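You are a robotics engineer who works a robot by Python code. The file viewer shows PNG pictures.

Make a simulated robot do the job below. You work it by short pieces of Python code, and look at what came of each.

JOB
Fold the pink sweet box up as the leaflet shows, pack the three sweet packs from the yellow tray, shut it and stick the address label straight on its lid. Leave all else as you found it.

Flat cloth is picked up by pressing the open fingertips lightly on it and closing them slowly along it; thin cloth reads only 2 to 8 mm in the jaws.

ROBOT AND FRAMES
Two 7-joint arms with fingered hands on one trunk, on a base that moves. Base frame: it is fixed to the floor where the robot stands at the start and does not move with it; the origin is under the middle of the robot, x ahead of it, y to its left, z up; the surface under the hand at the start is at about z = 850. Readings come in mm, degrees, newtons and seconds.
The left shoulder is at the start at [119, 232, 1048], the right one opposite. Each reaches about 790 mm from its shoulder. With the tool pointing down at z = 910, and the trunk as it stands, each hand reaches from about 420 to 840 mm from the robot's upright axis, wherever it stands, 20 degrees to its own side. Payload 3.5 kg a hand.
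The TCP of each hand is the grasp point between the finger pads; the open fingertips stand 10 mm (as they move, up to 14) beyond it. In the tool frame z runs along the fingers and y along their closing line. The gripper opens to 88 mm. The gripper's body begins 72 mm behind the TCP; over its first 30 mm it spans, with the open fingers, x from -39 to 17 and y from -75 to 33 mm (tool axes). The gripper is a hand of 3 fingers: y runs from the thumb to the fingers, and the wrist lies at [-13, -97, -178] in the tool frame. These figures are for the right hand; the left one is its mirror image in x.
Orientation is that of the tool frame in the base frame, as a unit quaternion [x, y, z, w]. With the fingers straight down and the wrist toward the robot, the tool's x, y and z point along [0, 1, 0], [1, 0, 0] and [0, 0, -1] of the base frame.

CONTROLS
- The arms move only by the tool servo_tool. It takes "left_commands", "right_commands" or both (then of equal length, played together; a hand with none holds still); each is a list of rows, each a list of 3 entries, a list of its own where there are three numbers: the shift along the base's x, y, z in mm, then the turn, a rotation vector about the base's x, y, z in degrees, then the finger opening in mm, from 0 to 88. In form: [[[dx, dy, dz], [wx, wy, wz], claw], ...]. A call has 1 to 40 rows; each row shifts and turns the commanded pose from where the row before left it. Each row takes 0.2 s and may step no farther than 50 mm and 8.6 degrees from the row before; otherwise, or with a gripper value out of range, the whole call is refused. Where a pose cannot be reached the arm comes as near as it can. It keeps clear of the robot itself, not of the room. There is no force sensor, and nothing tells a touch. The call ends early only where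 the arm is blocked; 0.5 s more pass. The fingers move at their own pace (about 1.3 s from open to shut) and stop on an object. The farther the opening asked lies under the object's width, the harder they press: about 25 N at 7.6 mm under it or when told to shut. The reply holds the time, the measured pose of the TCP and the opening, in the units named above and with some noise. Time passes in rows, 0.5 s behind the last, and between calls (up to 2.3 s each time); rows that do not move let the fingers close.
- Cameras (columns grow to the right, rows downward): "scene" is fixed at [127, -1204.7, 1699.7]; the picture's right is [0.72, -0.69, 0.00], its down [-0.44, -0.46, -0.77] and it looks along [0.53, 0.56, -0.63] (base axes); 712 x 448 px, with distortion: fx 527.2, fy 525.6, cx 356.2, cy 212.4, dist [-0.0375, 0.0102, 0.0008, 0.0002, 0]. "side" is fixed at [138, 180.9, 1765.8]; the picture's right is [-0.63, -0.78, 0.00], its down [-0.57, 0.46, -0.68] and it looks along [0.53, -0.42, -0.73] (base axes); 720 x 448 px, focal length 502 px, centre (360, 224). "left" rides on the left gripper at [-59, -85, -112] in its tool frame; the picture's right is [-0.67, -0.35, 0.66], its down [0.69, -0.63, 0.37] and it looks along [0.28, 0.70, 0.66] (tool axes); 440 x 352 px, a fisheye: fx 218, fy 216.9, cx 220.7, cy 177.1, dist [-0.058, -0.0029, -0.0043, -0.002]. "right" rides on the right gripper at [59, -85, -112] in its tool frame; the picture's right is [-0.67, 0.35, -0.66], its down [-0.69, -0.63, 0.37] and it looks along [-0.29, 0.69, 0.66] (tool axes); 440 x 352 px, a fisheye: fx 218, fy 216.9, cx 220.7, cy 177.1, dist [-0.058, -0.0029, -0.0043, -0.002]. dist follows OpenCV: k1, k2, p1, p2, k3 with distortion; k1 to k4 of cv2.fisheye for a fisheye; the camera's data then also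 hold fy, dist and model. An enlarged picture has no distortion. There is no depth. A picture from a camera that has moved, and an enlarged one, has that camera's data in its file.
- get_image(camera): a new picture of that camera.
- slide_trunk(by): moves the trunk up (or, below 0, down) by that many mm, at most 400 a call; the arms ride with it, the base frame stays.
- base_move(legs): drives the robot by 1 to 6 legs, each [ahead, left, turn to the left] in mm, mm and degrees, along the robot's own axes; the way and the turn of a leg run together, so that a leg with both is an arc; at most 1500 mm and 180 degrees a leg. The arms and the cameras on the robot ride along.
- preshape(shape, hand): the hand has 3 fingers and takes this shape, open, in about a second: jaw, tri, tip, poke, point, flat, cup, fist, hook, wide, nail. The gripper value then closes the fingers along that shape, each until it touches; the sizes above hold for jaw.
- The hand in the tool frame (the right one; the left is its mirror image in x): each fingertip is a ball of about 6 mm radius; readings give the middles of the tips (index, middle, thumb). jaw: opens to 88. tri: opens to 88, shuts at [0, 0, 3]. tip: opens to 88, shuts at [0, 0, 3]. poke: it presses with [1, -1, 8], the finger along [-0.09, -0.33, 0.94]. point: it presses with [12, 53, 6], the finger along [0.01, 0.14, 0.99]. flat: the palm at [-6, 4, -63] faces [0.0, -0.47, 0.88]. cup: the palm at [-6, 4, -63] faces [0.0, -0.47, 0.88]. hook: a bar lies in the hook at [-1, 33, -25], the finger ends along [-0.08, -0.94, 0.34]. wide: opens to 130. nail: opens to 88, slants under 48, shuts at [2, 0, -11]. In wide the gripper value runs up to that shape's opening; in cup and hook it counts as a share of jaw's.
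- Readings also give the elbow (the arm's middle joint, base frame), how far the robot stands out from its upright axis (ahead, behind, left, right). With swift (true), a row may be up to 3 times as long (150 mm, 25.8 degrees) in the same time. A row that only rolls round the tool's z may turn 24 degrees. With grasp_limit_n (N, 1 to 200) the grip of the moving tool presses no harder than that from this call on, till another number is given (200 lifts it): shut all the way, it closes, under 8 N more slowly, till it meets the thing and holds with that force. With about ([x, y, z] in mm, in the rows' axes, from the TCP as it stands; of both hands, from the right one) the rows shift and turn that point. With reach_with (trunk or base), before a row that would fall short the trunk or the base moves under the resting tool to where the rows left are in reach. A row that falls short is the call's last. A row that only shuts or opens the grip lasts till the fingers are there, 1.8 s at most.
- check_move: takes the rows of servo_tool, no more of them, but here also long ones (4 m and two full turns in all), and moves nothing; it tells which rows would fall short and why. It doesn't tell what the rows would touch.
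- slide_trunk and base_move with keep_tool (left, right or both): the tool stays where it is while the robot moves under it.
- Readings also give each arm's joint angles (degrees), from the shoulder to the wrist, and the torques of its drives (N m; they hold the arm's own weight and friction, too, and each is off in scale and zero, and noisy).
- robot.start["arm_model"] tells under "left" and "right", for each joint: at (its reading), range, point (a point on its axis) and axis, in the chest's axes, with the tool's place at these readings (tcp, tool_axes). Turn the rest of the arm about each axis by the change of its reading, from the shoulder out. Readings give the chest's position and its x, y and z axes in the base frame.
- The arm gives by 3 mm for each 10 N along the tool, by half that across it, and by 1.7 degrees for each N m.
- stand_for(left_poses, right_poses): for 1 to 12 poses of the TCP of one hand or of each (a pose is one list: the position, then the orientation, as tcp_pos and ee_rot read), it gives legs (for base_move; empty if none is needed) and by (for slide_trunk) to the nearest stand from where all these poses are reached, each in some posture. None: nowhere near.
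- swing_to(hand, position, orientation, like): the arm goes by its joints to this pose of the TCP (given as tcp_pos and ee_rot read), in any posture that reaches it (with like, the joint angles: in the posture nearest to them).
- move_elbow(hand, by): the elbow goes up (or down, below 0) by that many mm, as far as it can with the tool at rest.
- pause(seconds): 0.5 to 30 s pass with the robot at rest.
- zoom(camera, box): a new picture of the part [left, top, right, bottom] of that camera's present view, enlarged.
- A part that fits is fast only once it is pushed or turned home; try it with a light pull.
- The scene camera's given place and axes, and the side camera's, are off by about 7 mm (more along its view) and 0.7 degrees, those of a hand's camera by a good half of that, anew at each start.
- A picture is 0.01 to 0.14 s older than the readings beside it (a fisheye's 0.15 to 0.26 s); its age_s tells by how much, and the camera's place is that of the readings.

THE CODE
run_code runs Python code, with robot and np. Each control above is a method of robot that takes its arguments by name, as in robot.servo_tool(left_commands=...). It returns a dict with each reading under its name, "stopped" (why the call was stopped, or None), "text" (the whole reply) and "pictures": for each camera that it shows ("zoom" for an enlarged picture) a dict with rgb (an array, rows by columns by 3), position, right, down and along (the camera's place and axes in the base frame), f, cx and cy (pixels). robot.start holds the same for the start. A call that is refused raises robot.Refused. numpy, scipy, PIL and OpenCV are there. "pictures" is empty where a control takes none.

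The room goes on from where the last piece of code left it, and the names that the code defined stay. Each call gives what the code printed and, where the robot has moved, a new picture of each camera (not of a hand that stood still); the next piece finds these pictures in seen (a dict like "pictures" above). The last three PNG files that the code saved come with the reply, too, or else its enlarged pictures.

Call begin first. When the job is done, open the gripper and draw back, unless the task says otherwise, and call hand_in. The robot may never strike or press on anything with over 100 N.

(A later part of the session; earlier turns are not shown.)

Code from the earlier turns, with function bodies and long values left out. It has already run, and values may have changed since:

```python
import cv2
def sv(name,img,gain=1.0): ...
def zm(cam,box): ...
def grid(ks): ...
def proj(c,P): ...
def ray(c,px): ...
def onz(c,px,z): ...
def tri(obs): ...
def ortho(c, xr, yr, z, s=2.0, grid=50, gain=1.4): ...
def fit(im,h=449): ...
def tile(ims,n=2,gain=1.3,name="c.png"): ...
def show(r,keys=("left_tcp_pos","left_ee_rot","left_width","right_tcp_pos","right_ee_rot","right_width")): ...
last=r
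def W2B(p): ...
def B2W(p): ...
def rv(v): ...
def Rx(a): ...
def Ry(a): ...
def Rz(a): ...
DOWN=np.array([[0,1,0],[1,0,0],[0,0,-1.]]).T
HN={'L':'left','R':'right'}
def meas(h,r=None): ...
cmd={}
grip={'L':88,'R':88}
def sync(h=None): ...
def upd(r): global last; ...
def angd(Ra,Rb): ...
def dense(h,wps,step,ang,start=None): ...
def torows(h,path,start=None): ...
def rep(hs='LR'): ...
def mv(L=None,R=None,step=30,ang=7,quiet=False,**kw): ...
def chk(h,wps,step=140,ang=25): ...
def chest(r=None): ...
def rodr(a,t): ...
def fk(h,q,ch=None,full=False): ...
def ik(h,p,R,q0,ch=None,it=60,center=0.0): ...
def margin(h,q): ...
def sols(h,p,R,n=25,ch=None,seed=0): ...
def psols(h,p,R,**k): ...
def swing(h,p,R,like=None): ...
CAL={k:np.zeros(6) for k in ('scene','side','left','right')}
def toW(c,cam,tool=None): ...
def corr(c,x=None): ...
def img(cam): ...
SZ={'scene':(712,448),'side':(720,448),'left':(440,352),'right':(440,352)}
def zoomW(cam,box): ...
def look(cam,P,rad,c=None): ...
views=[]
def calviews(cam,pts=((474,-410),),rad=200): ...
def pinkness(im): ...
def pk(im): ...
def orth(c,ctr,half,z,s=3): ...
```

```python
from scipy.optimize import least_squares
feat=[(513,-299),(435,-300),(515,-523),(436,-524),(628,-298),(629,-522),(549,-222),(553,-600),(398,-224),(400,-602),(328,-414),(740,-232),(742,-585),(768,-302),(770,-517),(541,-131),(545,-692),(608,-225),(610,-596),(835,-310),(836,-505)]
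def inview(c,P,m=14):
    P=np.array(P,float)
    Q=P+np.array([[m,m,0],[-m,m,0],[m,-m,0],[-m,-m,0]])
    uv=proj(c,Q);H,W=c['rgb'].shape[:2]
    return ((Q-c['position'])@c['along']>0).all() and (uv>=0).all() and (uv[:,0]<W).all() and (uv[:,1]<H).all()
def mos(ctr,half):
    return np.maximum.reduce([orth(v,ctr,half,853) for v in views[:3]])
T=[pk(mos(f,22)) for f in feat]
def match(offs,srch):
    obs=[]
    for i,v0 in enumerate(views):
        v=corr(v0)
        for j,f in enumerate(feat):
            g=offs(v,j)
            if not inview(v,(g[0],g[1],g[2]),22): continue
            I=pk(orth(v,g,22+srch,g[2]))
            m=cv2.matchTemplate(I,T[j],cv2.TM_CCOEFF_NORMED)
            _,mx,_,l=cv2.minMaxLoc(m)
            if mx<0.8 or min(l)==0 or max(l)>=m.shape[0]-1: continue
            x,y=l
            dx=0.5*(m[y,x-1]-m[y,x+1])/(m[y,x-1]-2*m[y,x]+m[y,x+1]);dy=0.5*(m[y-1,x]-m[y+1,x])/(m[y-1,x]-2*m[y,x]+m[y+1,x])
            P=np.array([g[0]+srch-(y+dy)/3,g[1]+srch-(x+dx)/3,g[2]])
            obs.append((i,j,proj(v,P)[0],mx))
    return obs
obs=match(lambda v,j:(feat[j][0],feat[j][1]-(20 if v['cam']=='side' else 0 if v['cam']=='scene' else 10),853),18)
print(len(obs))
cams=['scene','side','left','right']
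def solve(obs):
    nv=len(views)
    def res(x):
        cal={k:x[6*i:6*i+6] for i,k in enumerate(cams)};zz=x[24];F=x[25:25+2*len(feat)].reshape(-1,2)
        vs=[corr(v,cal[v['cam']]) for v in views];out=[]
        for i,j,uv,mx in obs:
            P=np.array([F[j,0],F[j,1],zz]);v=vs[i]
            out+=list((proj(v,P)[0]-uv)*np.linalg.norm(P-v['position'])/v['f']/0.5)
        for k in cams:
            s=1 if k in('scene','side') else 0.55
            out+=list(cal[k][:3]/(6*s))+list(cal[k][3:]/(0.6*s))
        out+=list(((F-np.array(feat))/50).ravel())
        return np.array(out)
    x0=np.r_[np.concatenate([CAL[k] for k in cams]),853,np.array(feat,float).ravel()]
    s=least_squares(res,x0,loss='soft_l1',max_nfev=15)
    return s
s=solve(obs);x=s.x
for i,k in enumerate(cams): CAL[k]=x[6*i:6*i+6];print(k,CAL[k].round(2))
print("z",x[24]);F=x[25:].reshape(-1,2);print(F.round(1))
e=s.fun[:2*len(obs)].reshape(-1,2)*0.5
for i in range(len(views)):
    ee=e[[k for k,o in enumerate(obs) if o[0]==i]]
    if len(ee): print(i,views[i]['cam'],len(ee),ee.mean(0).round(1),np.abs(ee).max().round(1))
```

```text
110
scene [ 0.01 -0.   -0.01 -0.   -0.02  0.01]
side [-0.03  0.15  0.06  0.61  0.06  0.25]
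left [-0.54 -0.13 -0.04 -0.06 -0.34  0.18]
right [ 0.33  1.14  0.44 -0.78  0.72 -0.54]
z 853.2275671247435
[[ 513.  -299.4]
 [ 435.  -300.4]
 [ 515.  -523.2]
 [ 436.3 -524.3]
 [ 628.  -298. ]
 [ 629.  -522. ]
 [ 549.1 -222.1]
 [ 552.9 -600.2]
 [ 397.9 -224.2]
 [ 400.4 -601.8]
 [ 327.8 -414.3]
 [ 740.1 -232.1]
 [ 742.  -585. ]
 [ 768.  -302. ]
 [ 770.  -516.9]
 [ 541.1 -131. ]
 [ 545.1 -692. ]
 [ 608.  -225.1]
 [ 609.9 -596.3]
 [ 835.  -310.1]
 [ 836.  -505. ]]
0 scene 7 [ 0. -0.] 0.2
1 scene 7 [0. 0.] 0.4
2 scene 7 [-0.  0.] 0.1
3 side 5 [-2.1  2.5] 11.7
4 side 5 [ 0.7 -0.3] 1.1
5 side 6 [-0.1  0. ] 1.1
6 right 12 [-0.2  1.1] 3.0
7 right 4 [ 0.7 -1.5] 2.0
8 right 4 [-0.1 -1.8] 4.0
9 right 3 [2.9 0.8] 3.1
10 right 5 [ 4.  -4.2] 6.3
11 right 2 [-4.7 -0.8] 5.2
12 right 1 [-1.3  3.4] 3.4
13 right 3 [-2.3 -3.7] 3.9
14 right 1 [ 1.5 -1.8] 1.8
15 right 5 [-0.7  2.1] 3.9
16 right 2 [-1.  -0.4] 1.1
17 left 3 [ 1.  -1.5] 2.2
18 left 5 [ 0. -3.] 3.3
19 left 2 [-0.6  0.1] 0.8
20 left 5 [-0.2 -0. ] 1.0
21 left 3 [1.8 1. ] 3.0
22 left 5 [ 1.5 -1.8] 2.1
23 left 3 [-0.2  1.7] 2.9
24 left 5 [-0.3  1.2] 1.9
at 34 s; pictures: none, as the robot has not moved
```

```python
def solve(obs,x0=None):
    idx=[[k for k,o in enumerate(obs) if o[0]==i] for i in range(len(views))]
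    J=np.array([o[1] for o in obs]);UV=np.array([o[2] for o in obs])
    def res(x):
        cal={k:x[6*i:6*i+6] for i,k in enumerate(cams)};zz=x[24]+853;F=x[25:25+2*len(feat)].reshape(-1,2)+np.array(feat)
        out=np.zeros((len(obs),2))
        for i,ks in enumerate(idx):
            if not ks: continue
            v=corr(views[i],cal[views[i]['cam']]);P=np.c_[F[J[ks]],np.full(len(ks),zz)]
            out[ks]=(proj(v,P)-UV[ks])*(np.linalg.norm(P-v['position'],axis=1)/v['f']/0.7)[:,None]
        out=list(out.ravel())
        for k in cams:
            s=1 if k in('scene','side') else 0.55
            out+=list(cal[k][:3]/(6*s))+list(cal[k][3:]/(0.6*s))
        out+=list(x[25:]/50)
        return np.array(out)
    x0=np.zeros(25+2*len(feat))
    s=least_squares(res,x0,method='lm')
    return least_squares(res,s.x,loss='soft_l1',x_scale='jac',max_nfev=60)
def report(s):
    global F,ZT
    x=s.x
    for i,k in enumerate(cams): CAL[k]=x[6*i:6*i+6];print(k,CAL[k].round(2))
    ZT=x[24]+853;print("z",ZT);F=x[25:].reshape(-1,2)+np.array(feat);print(F[:6].round(1).tolist())
    e=s.fun[:2*len(obs)].reshape(-1,2)*0.7
    for i in range(len(views)):
        ee=e[[k for k,o in enumerate(obs) if o[0]==i]]
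        if len(ee): print(i,views[i]['cam'],len(ee),ee.mean(0).round(1),np.abs(ee).max().round(1))
s=solve(obs);report(s)
obs=match(lambda v,j:(F[j][0],F[j][1],ZT),5)
s=solve(obs);report(s)
```

```text
scene [ 1.6   0.31  1.6  -0.17 -0.06  0.04]
side [ 1.87  0.11 -1.67  0.34  0.1   0.2 ]
left [-7.09  1.5  -2.31 -0.21  0.15 -0.03]
right [ 4.68  2.94 -0.87 -0.36 -0.3  -0.25]
z 855.2085231143546
[[513.0, -304.0], [435.4, -305.0], [515.6, -526.7], [436.9, -527.6], [628.0, -302.2], [629.7, -525.4]]
0 scene 7 [0.  0.1] 0.7
1 scene 7 [0. 0.] 0.4
2 scene 7 [-0.1 -0. ] 0.3
3 side 5 [-1.   1.9] 11.0
4 side 5 [0.  0.1] 0.5
5 side 6 [ 0. -0.] 0.3
6 right 12 [ 0.5 -0.4] 1.7
7 right 4 [-0.1  0. ] 0.3
8 right 4 [0.1 0.7] 0.9
9 right 3 [0.3 0. ] 0.4
10 right 5 [ 0.5 -0.1] 1.3
11 right 2 [-1.2  0.1] 1.4
12 right 1 [-1.5  1. ] 1.5
13 right 3 [-0.2 -0.9] 1.1
14 right 1 [-0.1 -0.4] 0.4
15 right 5 [-0.9  0.3] 1.2
16 right 2 [-1.1  0.2] 1.1
17 left 3 [-0.9 -2.5] 3.1
18 left 5 [-1.  -2.1] 2.2
19 left 2 [ 0.6 -0.2] 0.7
20 left 5 [0.5 0.3] 0.8
21 left 3 [0.3 0.3] 0.6
22 left 5 [-0.3  0. ] 0.5
23 left 3 [0.2 0.8] 1.4
24 left 5 [0.3 0.5] 0.6
scene [ 1.92 -0.07  1.88 -0.14 -0.04  0.04]
side [ 1.68 -0.09 -1.78  0.35  0.06  0.19]
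left [-6.9   1.7  -2.45 -0.23  0.14 -0.03]
right [ 3.95  2.97 -1.38 -0.37 -0.18 -0.25]
z 855.6449591239774
[[513.2, -304.0], [435.6, -305.0], [515.7, -526.6], [437.0, -527.5], [628.1, -302.0], [629.7, -525.4]]
0 scene 7 [ 0. -0.] 0.4
1 scene 7 [ 0.1 -0. ] 0.4
2 scene 8 [-0.  0.] 0.3
3 side 4 [ 0.  -0.3] 0.8
4 side 5 [0.  0.1] 0.5
5 side 6 [-0.   0.1] 0.3
6 right 12 [ 0.5 -0.4] 1.6
7 right 4 [-0.1 -0.1] 0.6
8 right 4 [0.1 0.6] 0.8
9 right 3 [0.3 0.1] 0.4
10 right 5 [ 0.5 -0.1] 1.3
11 right 2 [-1.3 -0. ] 1.5
12 right 2 [-1.  1.] 1.3
13 right 3 [-0.4 -1. ] 1.3
14 right 1 [ 0.1 -0.5] 0.5
15 right 5 [-0.9  0.4] 1.5
16 right 2 [-0.9  0.2] 1.0
17 left 3 [-0.7 -2. ] 2.2
18 left 5 [-1.1 -2.1] 2.2
19 left 2 [ 0.6 -0.1] 0.7
20 left 5 [0.6 0.2] 0.9
21 left 2 [0.2 0.5] 0.6
22 left 5 [-0.2  0.1] 0.7
23 left 2 [0.2 0.5] 0.6
24 left 5 [0.3 0.5] 0.7
at 34 s; pictures: none, as the robot has not moved
```

```python
views=[corr(v) for v in views]
BOX=dict(c=np.r_[F[:4].mean(0),ZT],yaw=np.degrees(np.arctan2((F[2]+F[3]-F[0]-F[1])[0],-(F[2]+F[3]-F[0]-F[1])[1])))
print(BOX)
def toframe(c,o,R):
    c=dict(c);c['position']=(c['position']-o)@R
    for k in("right","down","along"): c[k]=c[k]@R
    return c
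im=np.maximum.reduce([ortho(toframe(v,BOX['c'],Rz(BOX['yaw'])),(-170,380),(-300,20),0,2.5,20,1.0) for v in (views[1],views[2])])
sv("a.png",im,1.5)
mv(L=[((430,-50,1150),Rz(-20)@DOWN)],R=[((480,-450,1000),Rz(90)@DOWN)])
ims=[]
for sh in ('nail','poke','point'):
    r=upd(robot.preshape(shape=sh,hand='right'));print(sh,r['right_width'],r['right_fingertips'])
    if sh=='nail':
        mv(R=[(None,None,30,1)]);print(last['right_fingertips'])
    ims+=[look('scene',(480,-480,1050),90)['rgb'],look('side',(480,-480,1050),90)['rgb']]
tile(ims,2,1.5,"b.png")
```

```text
{'c': array([ 475.37523103, -415.7762392 ,  855.64495912]), 'yaw': np.float64(0.5224609693370039)}
L pos [ 428.9  -49.8 1150.5] err [-1.1  0.2  0.5] rerr [ 0.1 -0.2 -0.3] w 87.8 q [101.9, 63.0, -59.9, 109.0, 111.0, -96.4, 80.5]
R pos [ 482.3 -447.  1000.9] err [2.3 3.  0.9] rerr [0.  0.1 0.2] w 87.7 q [70.4, 61.3, -42.3, 66.3, 147.8, -109.5, -35.1]
nail 85.8 [[-0.1, 48.2, 1.9], [-7.3, -3.2, -38.1], [-0.2, -49.4, 1.4]]
R pos [ 482.4 -447.  1000.8] err [2.4 3.  0.8] rerr [0.  0.1 0.1] w 29.6 q [70.4, 61.3, -42.3, 66.3, 147.8, -109.5, -35.1]
[[1.3, 21.6, -11.3], [-7.0, -2.9, -38.9], [1.6, -22.2, -10.7]]
poke 0.0 [[0.8, 3.0, 3.3], [-7.9, -3.0, -35.0], [9.4, 1.3, -32.8]]
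point 0.0 [[12.0, 54.0, -1.1], [-9.0, -6.7, -45.9], [16.1, 28.5, -22.9]]
at 43 s; pictures: scene, right, left, side, a.png, b.png
```

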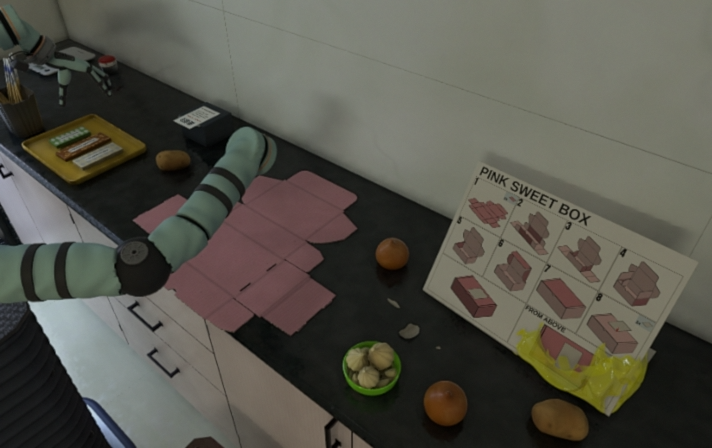

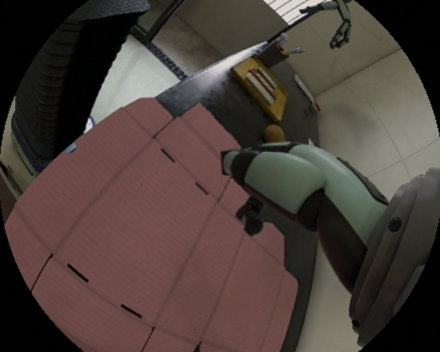

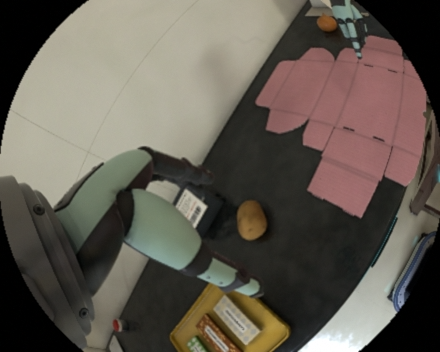

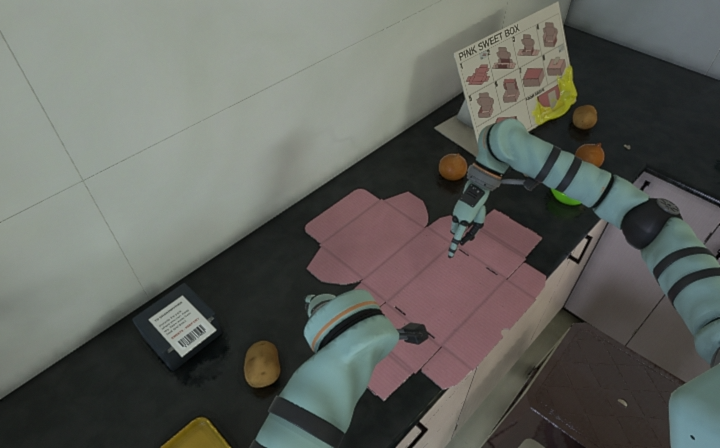

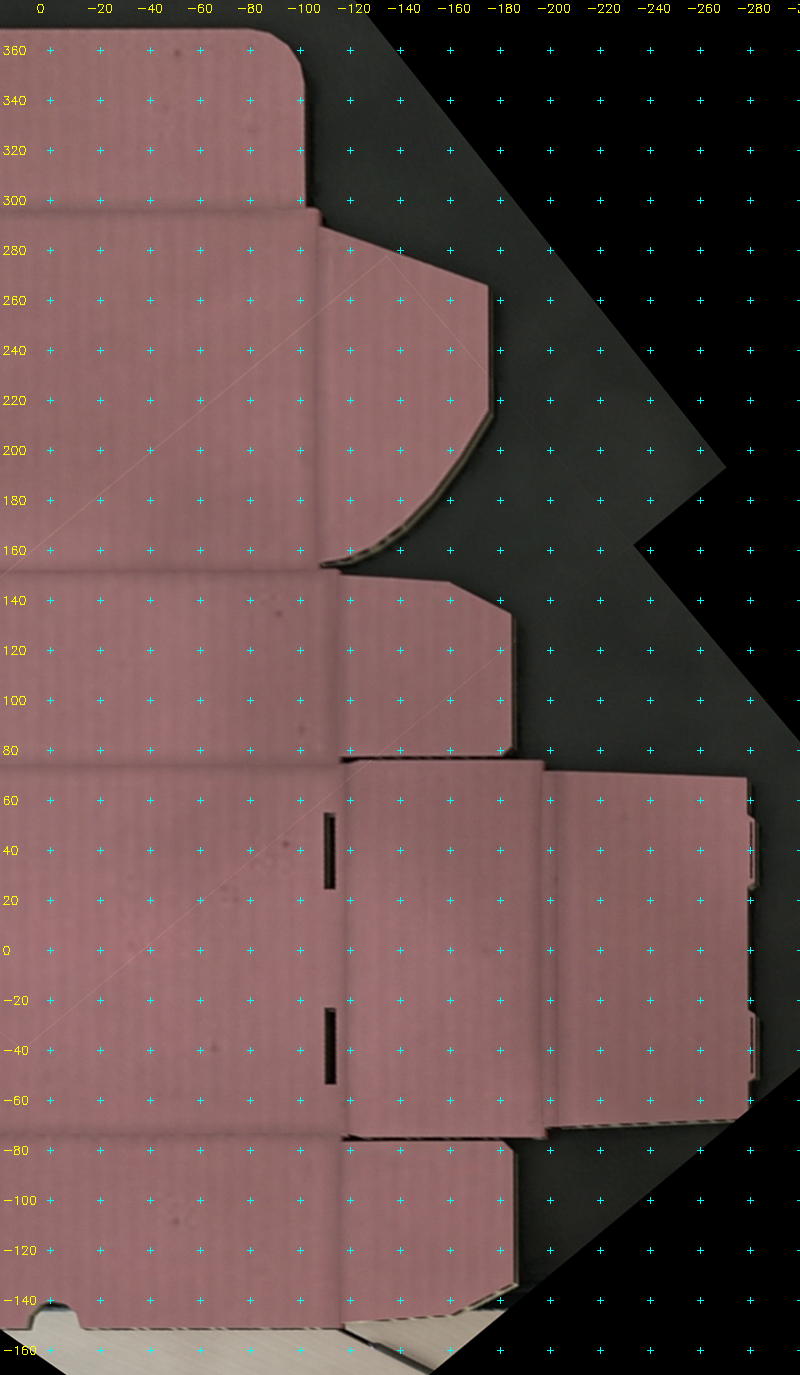

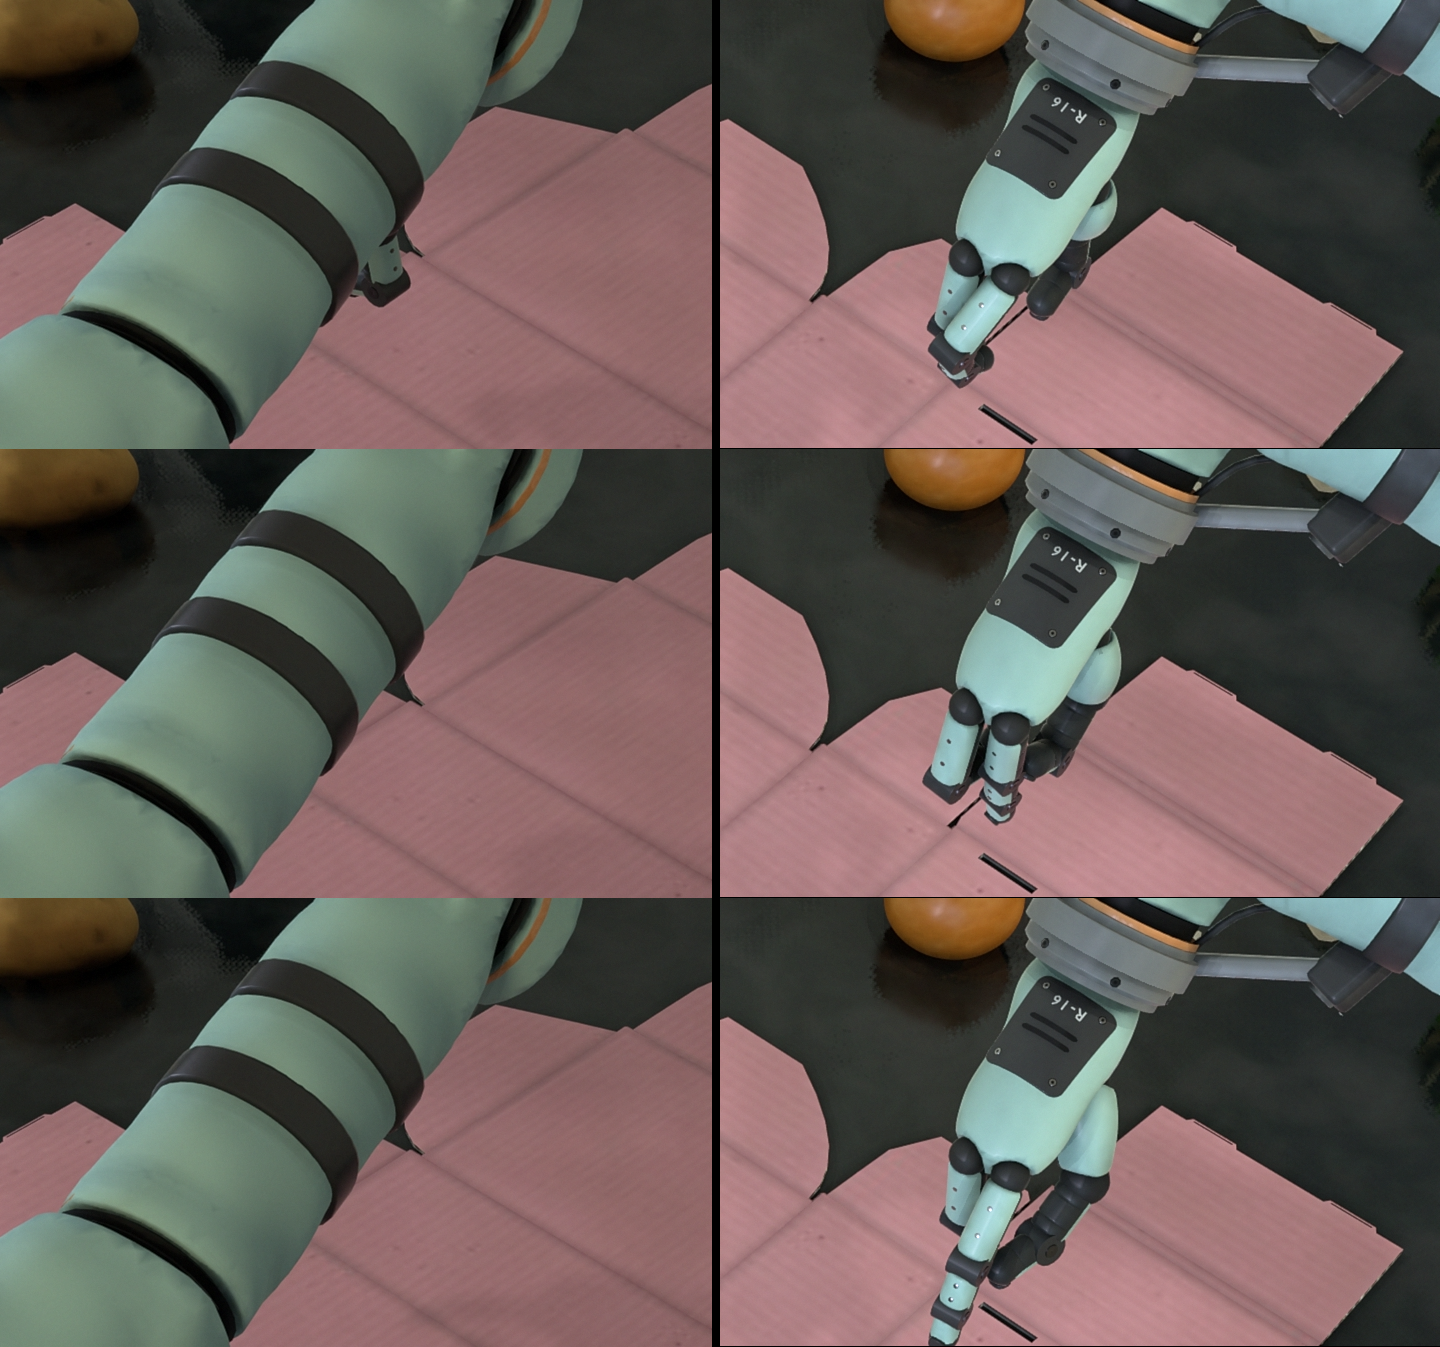

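```python
mv(L=[((440,-140,1020),Rz(-60)@DOWN)],R=[((480,-420,1080),Rz(0)@DOWN)])
ims=[];SH={}
def profile(label):
    z=look('left',cmd['R'][0]+[-20,0,50],110)
    p,R=meas('R')
    # picture in the tool's y-z plane: up = -z, left = +y
    Fm=np.array([-R[:,2],R[:,1],np.cross(-R[:,2],R[:,1])]).T
    im=ortho(toframe(z,p,Fm),(-25,150),(-120,110),0,2.0,20,1.3)
    cv2.putText(im,label,(150,340),0,0.7,(255,0,0),2);ims.append(im)
    print(label,last['right_width'],last['right_fingertips'])
for sh,g in (('point',None),('poke',None),('flat',None),('nail',88),('nail',40),('nail',0),('jaw',88),('jaw',0),('hook',None)):
    if last['right_shape']!=sh: upd(robot.preshape(shape=sh,hand='right'))
    if g is not None: mv(R=[(None,None,g,1)],quiet=True)
    upd(robot.pause(seconds=0.5))
    profile(sh+str(g))
tile(ims,3,1.0,"b.png")
```

```text
L pos [ 436.7 -139.  1024.9] err [-3.3  1.   4.9] rerr [ 0.3 -0.3  0.3] w 87.8 q [82.9, 45.6, -55.2, 99.8, 102.7, -78.7, 32.9]
R pos [ 480.3 -418.3 1081.8] err [0.3 1.7 1.8] rerr [-0.  -0.2  0.2] w 80.6 q [83.4, 76.5, -55.8, 105.7, 99.0, -90.3, 77.1]
pointNone 80.6 [[12.1, 52.5, 0.1], [-7.7, -5.8, -47.8], [15.0, 25.4, -21.9]]
pokeNone 0.0 [[1.8, 1.3, 2.9], [-7.8, -3.1, -38.9], [6.3, -2.0, -33.8]]
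flatNone 0.0 [[8.4, 77.6, -17.0], [-9.5, 89.0, -16.2], [33.8, 48.0, -40.5]]
nail88 80.8 [[0.6, 49.4, 2.0], [-7.9, -3.3, -39.9], [1.2, -50.8, 0.5]]
nail40 40.2 [[0.8, 25.6, -10.3], [-8.3, -2.8, -38.9], [-0.3, -27.1, -10.8]]
nail0 0.0 [[3.6, 2.2, -11.0], [-6.9, -3.0, -43.8], [1.8, -6.3, -11.9]]
jaw88 82.6 [[5.1, 48.3, 3.1], [-9.4, 49.9, 3.5], [0.3, -49.8, 1.1]]
jaw0 15.5 [[4.5, 38.7, 5.0], [-9.1, 0.9, 3.5], [1.5, 0.8, 2.3]]
hookNone 39.9 [[7.5, 27.8, -13.8], [-9.0, 30.6, -7.9], [43.0, 40.2, -34.4]]
at 68 s; pictures: scene, right, left, side, b.png
```

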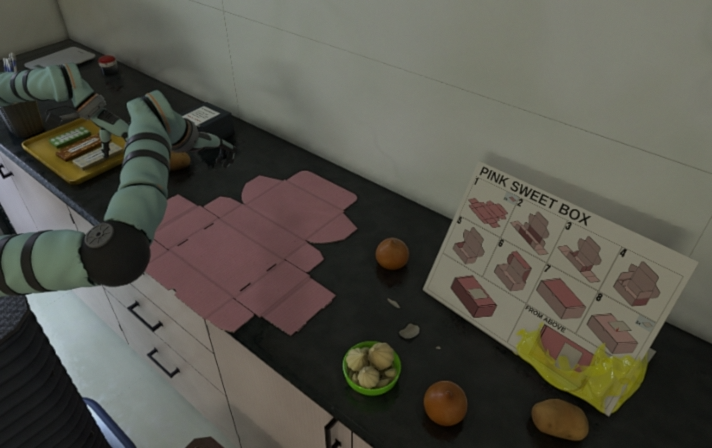

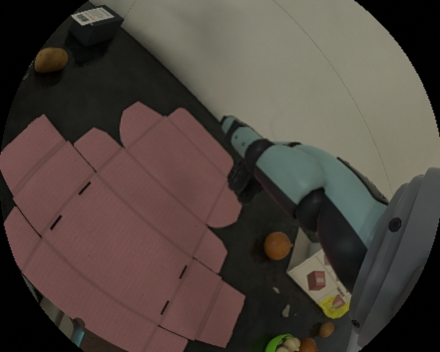

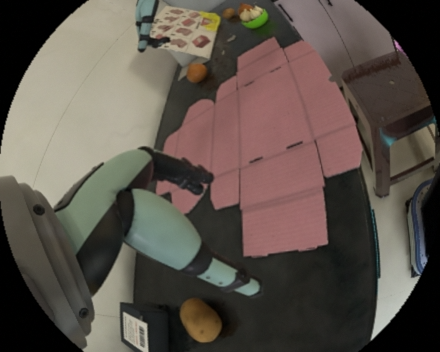

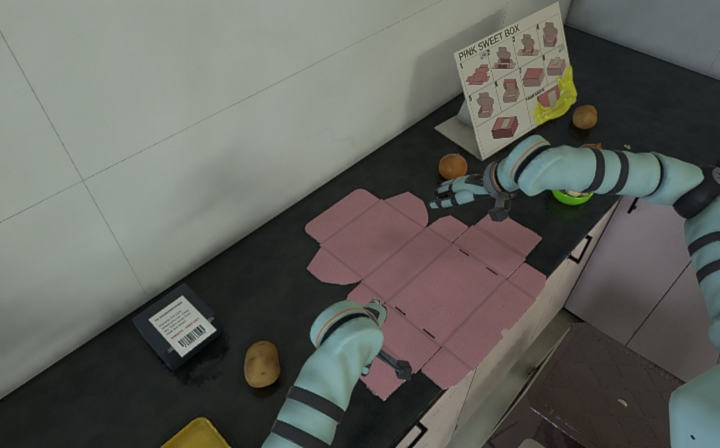

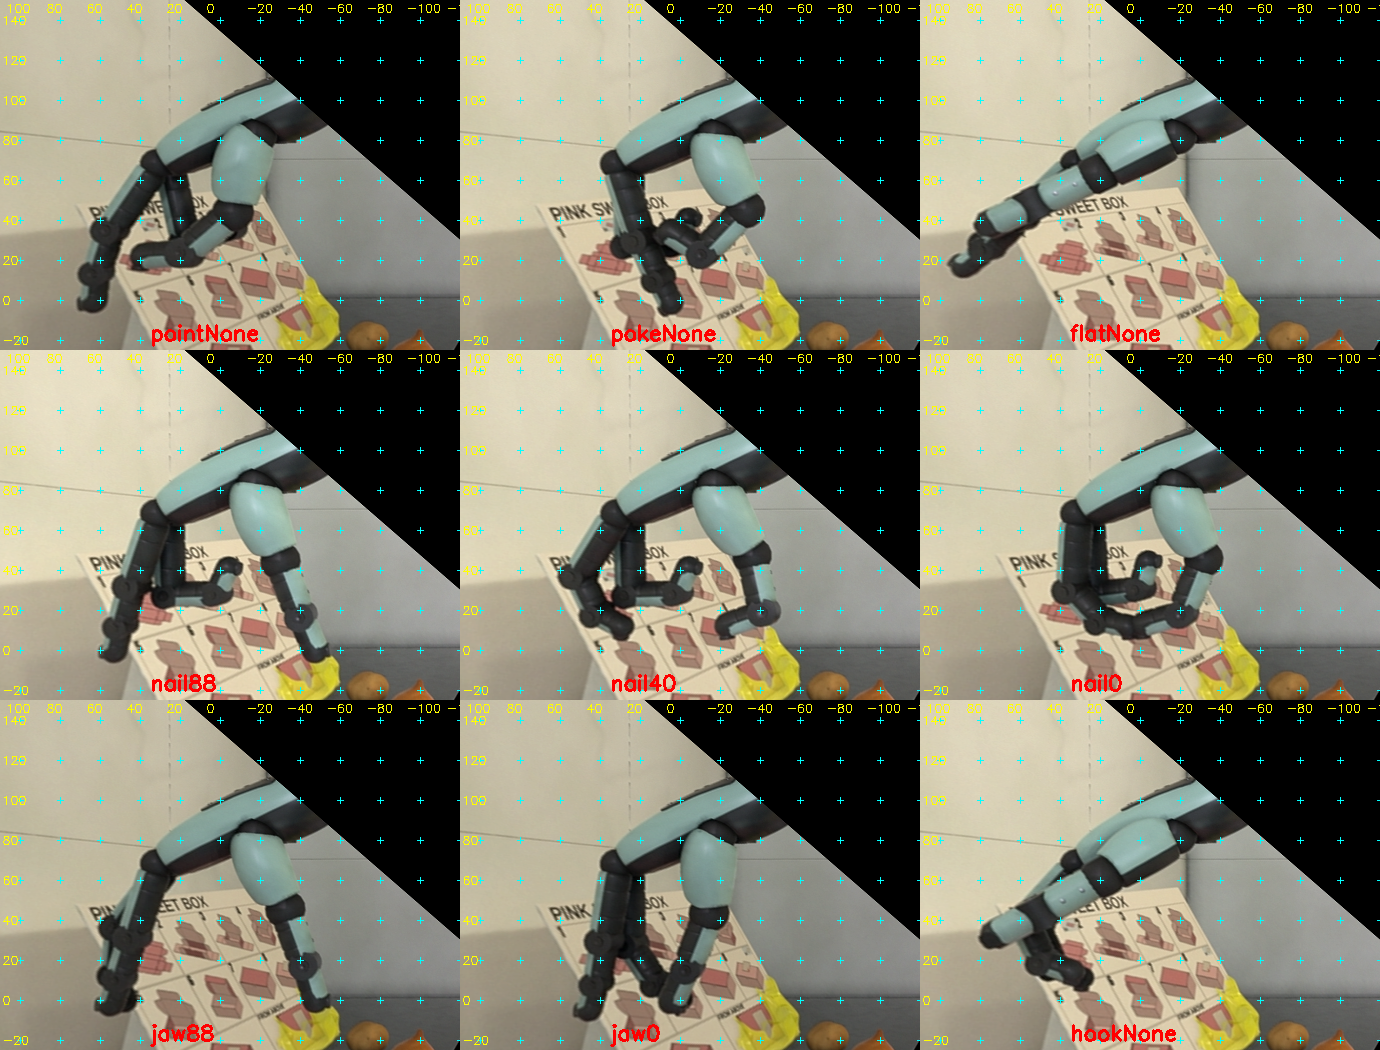

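```python
def shape(h,sh,g=None):
    upd(robot.preshape(shape=sh,hand=HN[h])); upd(robot.pause(seconds=1.0))
    grip[h]=88
    if g is not None: mv(**{h:[(None,None,g,1)]},quiet=True)
    print(h,sh,last[HN[h]+'_width'],last[HN[h]+'_fingertips'])
def tips(h):
    p,R=meas(h);return p+np.array(last[HN[h]+'_fingertips'])@R.T
def go(L=None,R=None,fix=True,**k):
    # free-air move, anchored on the measured pose, then one correction
    hs=[h for h,w in(('L',L),('R',R)) if w is not None]
    tgt={}
    for h,w in(('L',L),('R',R)):
        if w is not None:
            e=dense(h,w,1e9,1e9)[-1];tgt[h]=e
    mv(L=L,R=R,quiet=True,**k)
    if fix:
        for h in hs: sync(h)
        mv(**{h:[(tgt[h][0],tgt[h][1],None,2)] for h in hs},quiet=True)
    rep(hs)
def tau(h): return np.array(last[HN[h]+"_joint torques"])
def force(h,t0):
    pp,RR,pts,axs=fk(h,last[HN[h]+"_joint angles"],None,True)
    J=np.cross(axs,pp-pts)/1000
    return -np.linalg.lstsq(J,tau(h)-t0,rcond=None)[0]
shape('R','jaw')
go(L=[((430,-20,1080),Rz(-40)@DOWN)],R=[((500,-416,900),Rz(40)@DOWN,88)])
go(R=[((500,-416,872),None)])
t0=tau('R')
for z in (869,866,864,862,860):
    mv(R=[((500,-416,z),None)],quiet=True)
    print(z,meas('R')[0].round(1),tips('R')[:,2].round(1),force('R',t0).round(1),last['right_fingertips'])
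    if meas('R')[0][2]-z>2.5: break
```

```text
R jaw 80.7 [[4.7, 46.4, 3.2], [-9.5, 49.6, 2.7], [0.2, -49.8, 1.3]]
L pos [ 430.2  -19.  1078.9] err [ 0.2  1.  -1.1] rerr [-0.2 -0.1 -0.1] w 87.8 q [83.2, 67.2, -52.0, 111.1, 107.7, -81.8, 48.1]
R pos [ 499.8 -414.6  900.5] err [-0.2  1.4  0.5] rerr [ 0.2  0.  -0.1] w 80.7 q [59.5, 66.4, -52.4, 89.7, 100.7, -58.2, 7.4]
R pos [ 499.8 -416.   871.3] err [-0.2  0.  -0.7] rerr [-0.2 -0.1  0.3] w 80.7 q [57.0, 64.3, -52.8, 87.9, 98.1, -55.4, 4.7]
869 [ 499.  -416.6  867.9] [865.2 865.2 866.6] [-1.4 -0.7  1.7] [[5.0, 48.0, 2.7], [-9.5, 49.6, 2.7], [0.2, -49.8, 1.3]]
866 [ 498.5 -415.9  865.2] [862.5 862.5 863.9] [ 1.8  0.8 -0.5] [[5.0, 48.0, 2.7], [-9.5, 49.6, 2.7], [0.2, -49.8, 1.3]]
864 [ 499.4 -414.5  862. ] [859.3 859.4 860.7] [1.  0.2 0. ] [[5.0, 48.0, 2.7], [-9.5, 49.6, 2.7], [0.2, -49.8, 1.3]]
862 [ 499.2 -415.9  861.2] [858.7 858.9 859.6] [1.2 0.7 2.2] [[5.0, 48.0, 2.7], [-9.5, 49.6, 2.7], [0.2, -49.8, 1.3]]
860 [ 500.2 -414.8  861.8] [859.7 860.  859.8] [-1.7 -0.9  7.7] [[5.0, 48.0, 2.7], [-8.7, 48.8, 2.6], [0.2, -49.8, 1.3]]
at 78 s; pictures: scene, right, left, side
```

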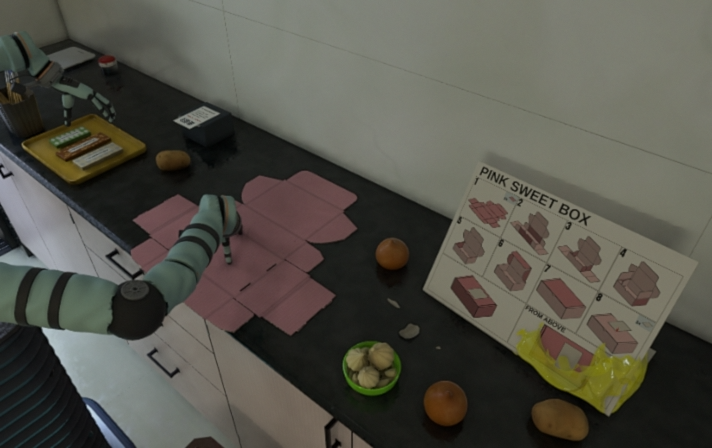

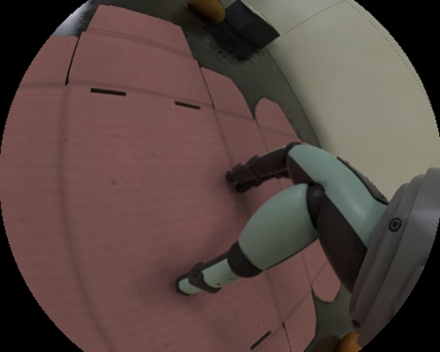

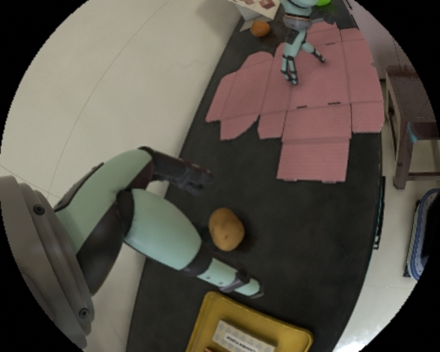

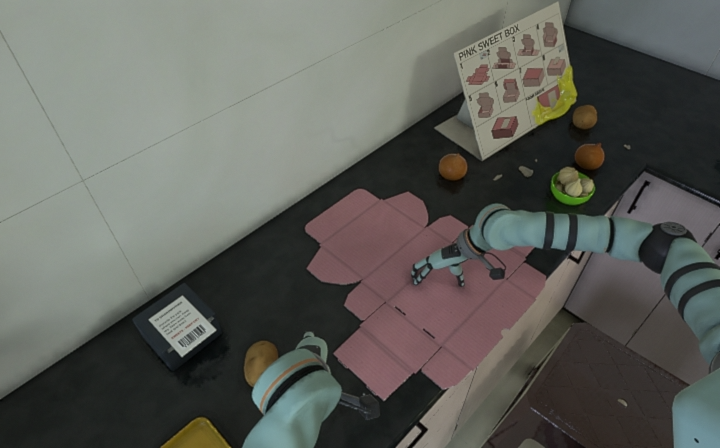

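```python
mv(R=[((460,-306,860),Rz(39.5)@DOWN)],step=8)
print(force('R',t0).round(1),tips('R').round(1))
go(R=[((460,-306,900),None),((430,-400,1000),None)],fix=False)
z=look('scene',(500,-306,854),260)
sv("a.png",ortho(z,(250,860),(-650,50),854.5,1.5,50,1.4))
```

```text
R pos [ 458.5 -305.8  860.6] err [-1.5  0.2  0.6] rerr [-0.1 -1.1  0. ] w 81.4 q [58.4, 57.1, -57.2, 102.5, 75.9, -59.2, 34.9]
[-3.5 -9.1 11.6] [[ 492.4 -271.3  858.5]
 [ 503.  -281.3  857.6]
 [ 420.  -337.3  858.6]]
R pos [ 427.6 -401.8 1001.9] err [-2.4 -1.8  1.9] rerr [-0.2 -0.4  0.3] w 81.4 q [63.5, 81.3, -47.9, 112.0, 106.1, -65.7, 24.5]
at 86 s; pictures: scene, right, side, a.png
```

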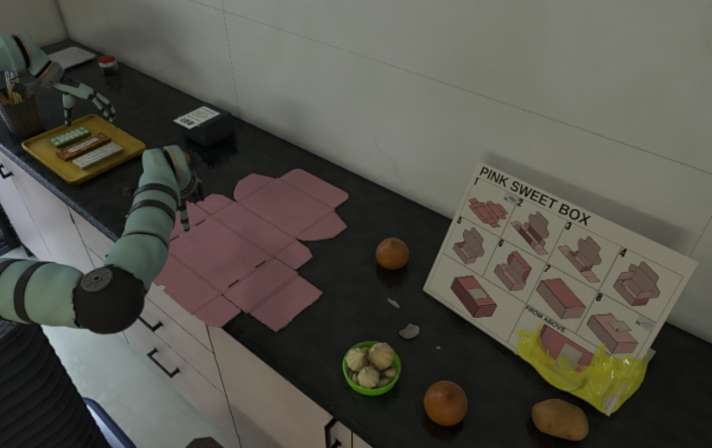

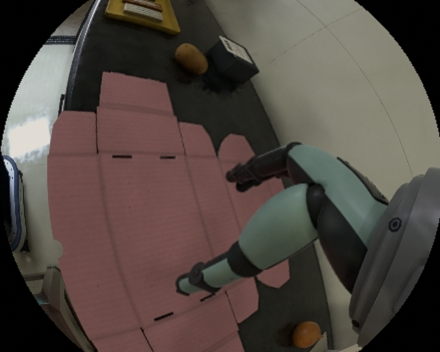

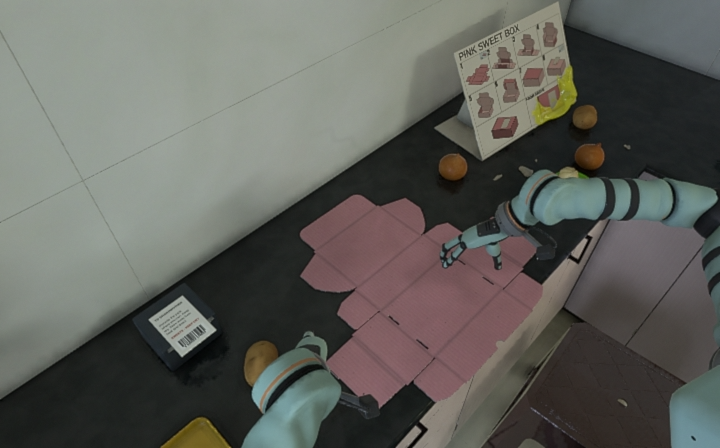

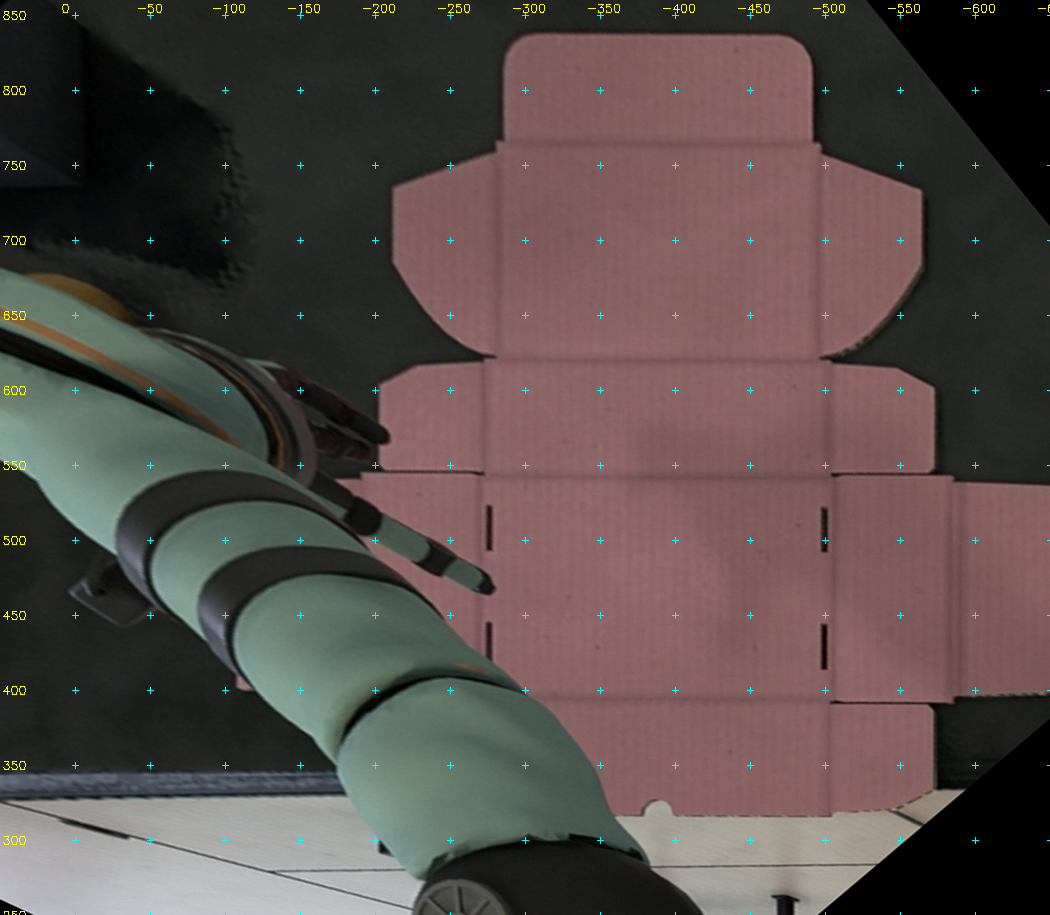

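```python
ZM=852.5   # mid plane of the card
def mir(P): return [(u,-v) for u,v in P]
PAN={}
PAN['floor']=(None,None,[(-74,-117.5),(74,-117.5),(74,117.5),(-74,117.5)])
PAN['front']=('floor',((-74,0),(-1,0)),[(-74,-115),(-151.5,-115),(-151.5,-11),(-142,-7),(-142,7),(-151.5,11),(-151.5,115),(-74,115)])
PAN['back']=('floor',((74,0),(1,0)),[(74,-115),(152,-115),(152,115),(74,115)])
PAN['lid']=('back',((152,0),(1,0)),[(152,-107),(296,-107),(296,107),(152,107)])
PAN['tuck']=('lid',((296,0),(1,0)),[(296,-102),(348,-102),(362,-96),(369,-82),(369,82),(362,96),(348,102),(296,102)])
for s,n in((1,'L'),(-1,'R')):
    f=(lambda P:P) if s>0 else mir
    ear=[(77.5,115),(77.5,181),(81,185),(134,185),(147,160),(150,115)]
    PAN['eB'+n]=('back',((0,115*s),(0,s)),f(ear))
    PAN['eF'+n]=('front',((0,115*s),(0,s)),f([(-u,v) for u,v in ear]))
    PAN['out'+n]=('floor',((0,117.5*s),(0,s)),f([(-76,117.5),(-76,196.5),(76,196.5),(76,117.5)]))
    PAN['top'+n]=('out'+n,((0,196.5*s),(0,s)),f([(-72,196.5),(-72,202.5),(72,202.5),(72,196.5)]))
    PAN['in'+n]=('top'+n,((0,202.5*s),(0,s)),f([(-72,202.5),(-69,279),(-53,279),(-51,282),(-27,282),(-25,279),(25,279),(27,282),(51,282),(53,279),(69,279),(72,202.5)]))
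    PAN['fl'+n]=('lid',((0,107*s),(0,s)),f([(154,107),(158,124),(169,142),(189,160),(215,176),(266,176),(290,107)]))
ANG={k:0. for k in PAN}
def ptf(k,A=None,B=None):
    A=A or ANG;B=B or BOX
    par,hg,_=PAN[k]
    if par is None: return Rz(B['yaw']),np.array([B['c'][0],B['c'][1],ZM])
    R,t=ptf(par,A,B);o=np.r_[hg[0],0.];d=np.r_[hg[1],0.]
    Rh=rv(np.cross(d,[0,0,1.])*A[k])
    return R@Rh,t+R@(o-Rh@o)
def ppt(k,u,v,w=0,**A):
    R,t=ptf(k,{**ANG,**A});return R@np.array([u,v,w],float)+t
def poly(k,A=None,B=None,w=0):
    R,t=ptf(k,A,B);P=np.array(PAN[k][2],float);return np.c_[P,np.full(len(P),w)]@R.T+t
def BX(u,v,z=0): return Rz(BOX['yaw'])@np.array([u,v,0.])+np.array([BOX['c'][0],BOX['c'][1],854+z])
def toBX(P): return (np.array(P)-np.array([BOX['c'][0],BOX['c'][1],854]))@Rz(BOX['yaw'])
SLOT=[(39,111.3),(-39,111.3),(39,-111.3),(-39,-111.3)]
def over(c,A=None,gain=1.4,keys=None):
    im=np.ascontiguousarray(np.clip(c['rgb']*gain,0,255).astype(np.uint8))
    def line(P,col):
        Q=np.concatenate([np.linspace(P[i],P[(i+1)%len(P)],6) for i in range(len(P))])
        if ((Q-c['position'])@c['along']<5).any(): return
        uv=proj(c,Q)
        if np.abs(uv).max()>2e4: return
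        cv2.polylines(im,[(uv*16).astype(np.int32)],True,col,1,cv2.LINE_AA,4)
    for k in keys or PAN: line(poly(k,{**ANG,**(A or {})}),(0,255,120))
    for u,v in SLOT: line(np.array([BX(u+a,v+b,0.5) for a,b in((-15,-2),(15,-2),(15,2),(-15,2))]),(255,255,0))
    return im
def findslots(c,srch=12):
    out=[]
    for u,v in SLOT:
        g=BX(u,v,0.5)
        if not inview(c,g,12): continue
        cc=toframe(c,g,Rz(BOX['yaw']))
        I=pk(ortho(cc,(-19-srch,19+srch),(-5-srch,5+srch),0,3,0,1.0))
        Tm=np.ones((114,30),np.float32);Tm[12:102,9:21]=0
        m=cv2.matchTemplate(I,Tm,cv2.TM_CCOEFF_NORMED);_,mx,_,l=cv2.minMaxLoc(m)
        if mx>0.7: out.append(((u,v),BX(u+srch-l[1]/3,v+srch-l[0]/3)[:2],mx))
    return out
def fitbox(pairs):
    a=np.array([p[0] for p in pairs],float);b=np.array([p[1] for p in pairs])
    a0=a-a.mean(0);b0=b-b.mean(0);th=np.arctan2((a0[:,0]*b0[:,1]-a0[:,1]*b0[:,0]).sum(),(a0*b0).sum())
    R=Rz(np.degrees(th))[:2,:2];c=b.mean(0)-R@a.mean(0)
    BOX['c']=np.r_[c,854];BOX['yaw']=np.degrees(th);print("BOX",c.round(1),round(BOX['yaw'],2),"res",np.abs(a@R.T+c-b).max().round(1),len(pairs))
BOX['c']=np.array([469,-388,854.]);BOX['yaw']=0
z2=look('side',BX(60,0),230)
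fitbox(findslots(z)+findslots(z2))
tile([over(z),over(z2)],2,1,"a.png")
```

```text
BOX [ 468.7 -388.7] -0.18 res 1.8 6
at 88 s; pictures: a.png
```

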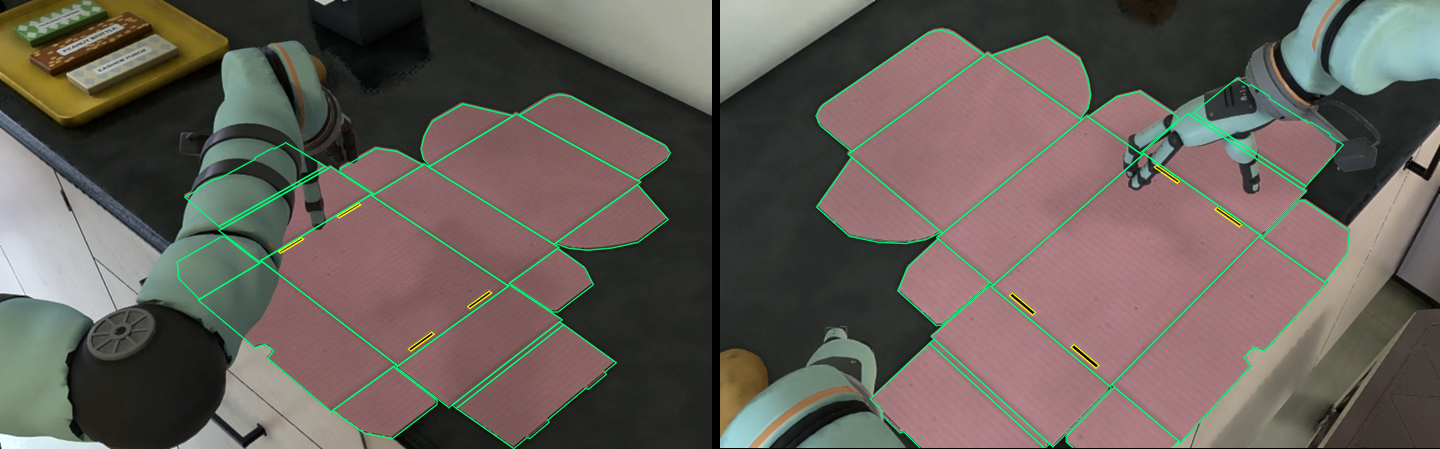

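```python
def ori(yaw=0,pitch=0,roll=0):
    # yaw about z; pitch>0 swings the fingers forward/up; roll about the heading
    return Rz(yaw)@Rx(roll)@Ry(-pitch)@DOWN
def at(P,R,t,g=None):
    return (np.array(P,float)-R@np.array(t,float),R,g)
def TT(h,t): return np.array(t,float)*([1,1,1] if h=='R' else [-1,1,1])
FLAT=[-9.5,89,-16.2]
Rf=ori(35,12)
def fw(th,r,v=-30): return ppt('front',-74-r,v,-7.5,front=th)
print(chk('R',[at(fw(0,110)+[0,0,80],Rf,FLAT),at(fw(0,105)-[0,0,6],Rf,FLAT),at(fw(0,70)-[0,0,6],Rf,FLAT),at(fw(50,55),Rf,FLAT),at(fw(110,55),Rf,FLAT)]))
print(chk('L',[(BX(15,45,120),ori(-55)),(BX(15,45,8),ori(-55))]))
shape('R','flat')
go(R=[at(fw(0,120)+[0,0,130],Rf,FLAT)])
go(L=[(BX(15,45,150),ori(-55)),(BX(15,45,20),ori(-55))])
```

```text
every row is in reach
right fingertips at the last pose, as now bent (base frame): [[411.0, -382.0, 878.0], [421.0, -392.0, 879.0], [342.0, -451.0, 860.0]]
every row is in reach
left fingertips at the last pose, as now bent (base frame): [[546.0, -326.0, 860.0], [557.0, -317.0, 859.0], [484.0, -248.0, 861.0]]
R flat 0.0 [[9.4, 77.5, -16.7], [-9.1, 88.7, -15.7], [33.6, 48.1, -38.6]]
R pos [ 229.8 -450.4  948.1] err [29.2  7.8  7.5] rerr [-0.9  0.9  1.1] w 0.0 q [-64.4, 91.6, 47.8, 143.9, 76.4, -24.3, 18.4]
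L pos [ 483.4 -344.5  873.7] err [-0.4 -0.8 -0.3] rerr [ 0.2 -0.3 -0.3] w 87.8 q [85.1, -1.1, -64.0, 42.2, 81.7, -57.2, 18.7]
at 101 s; pictures: scene, right, left, side
```

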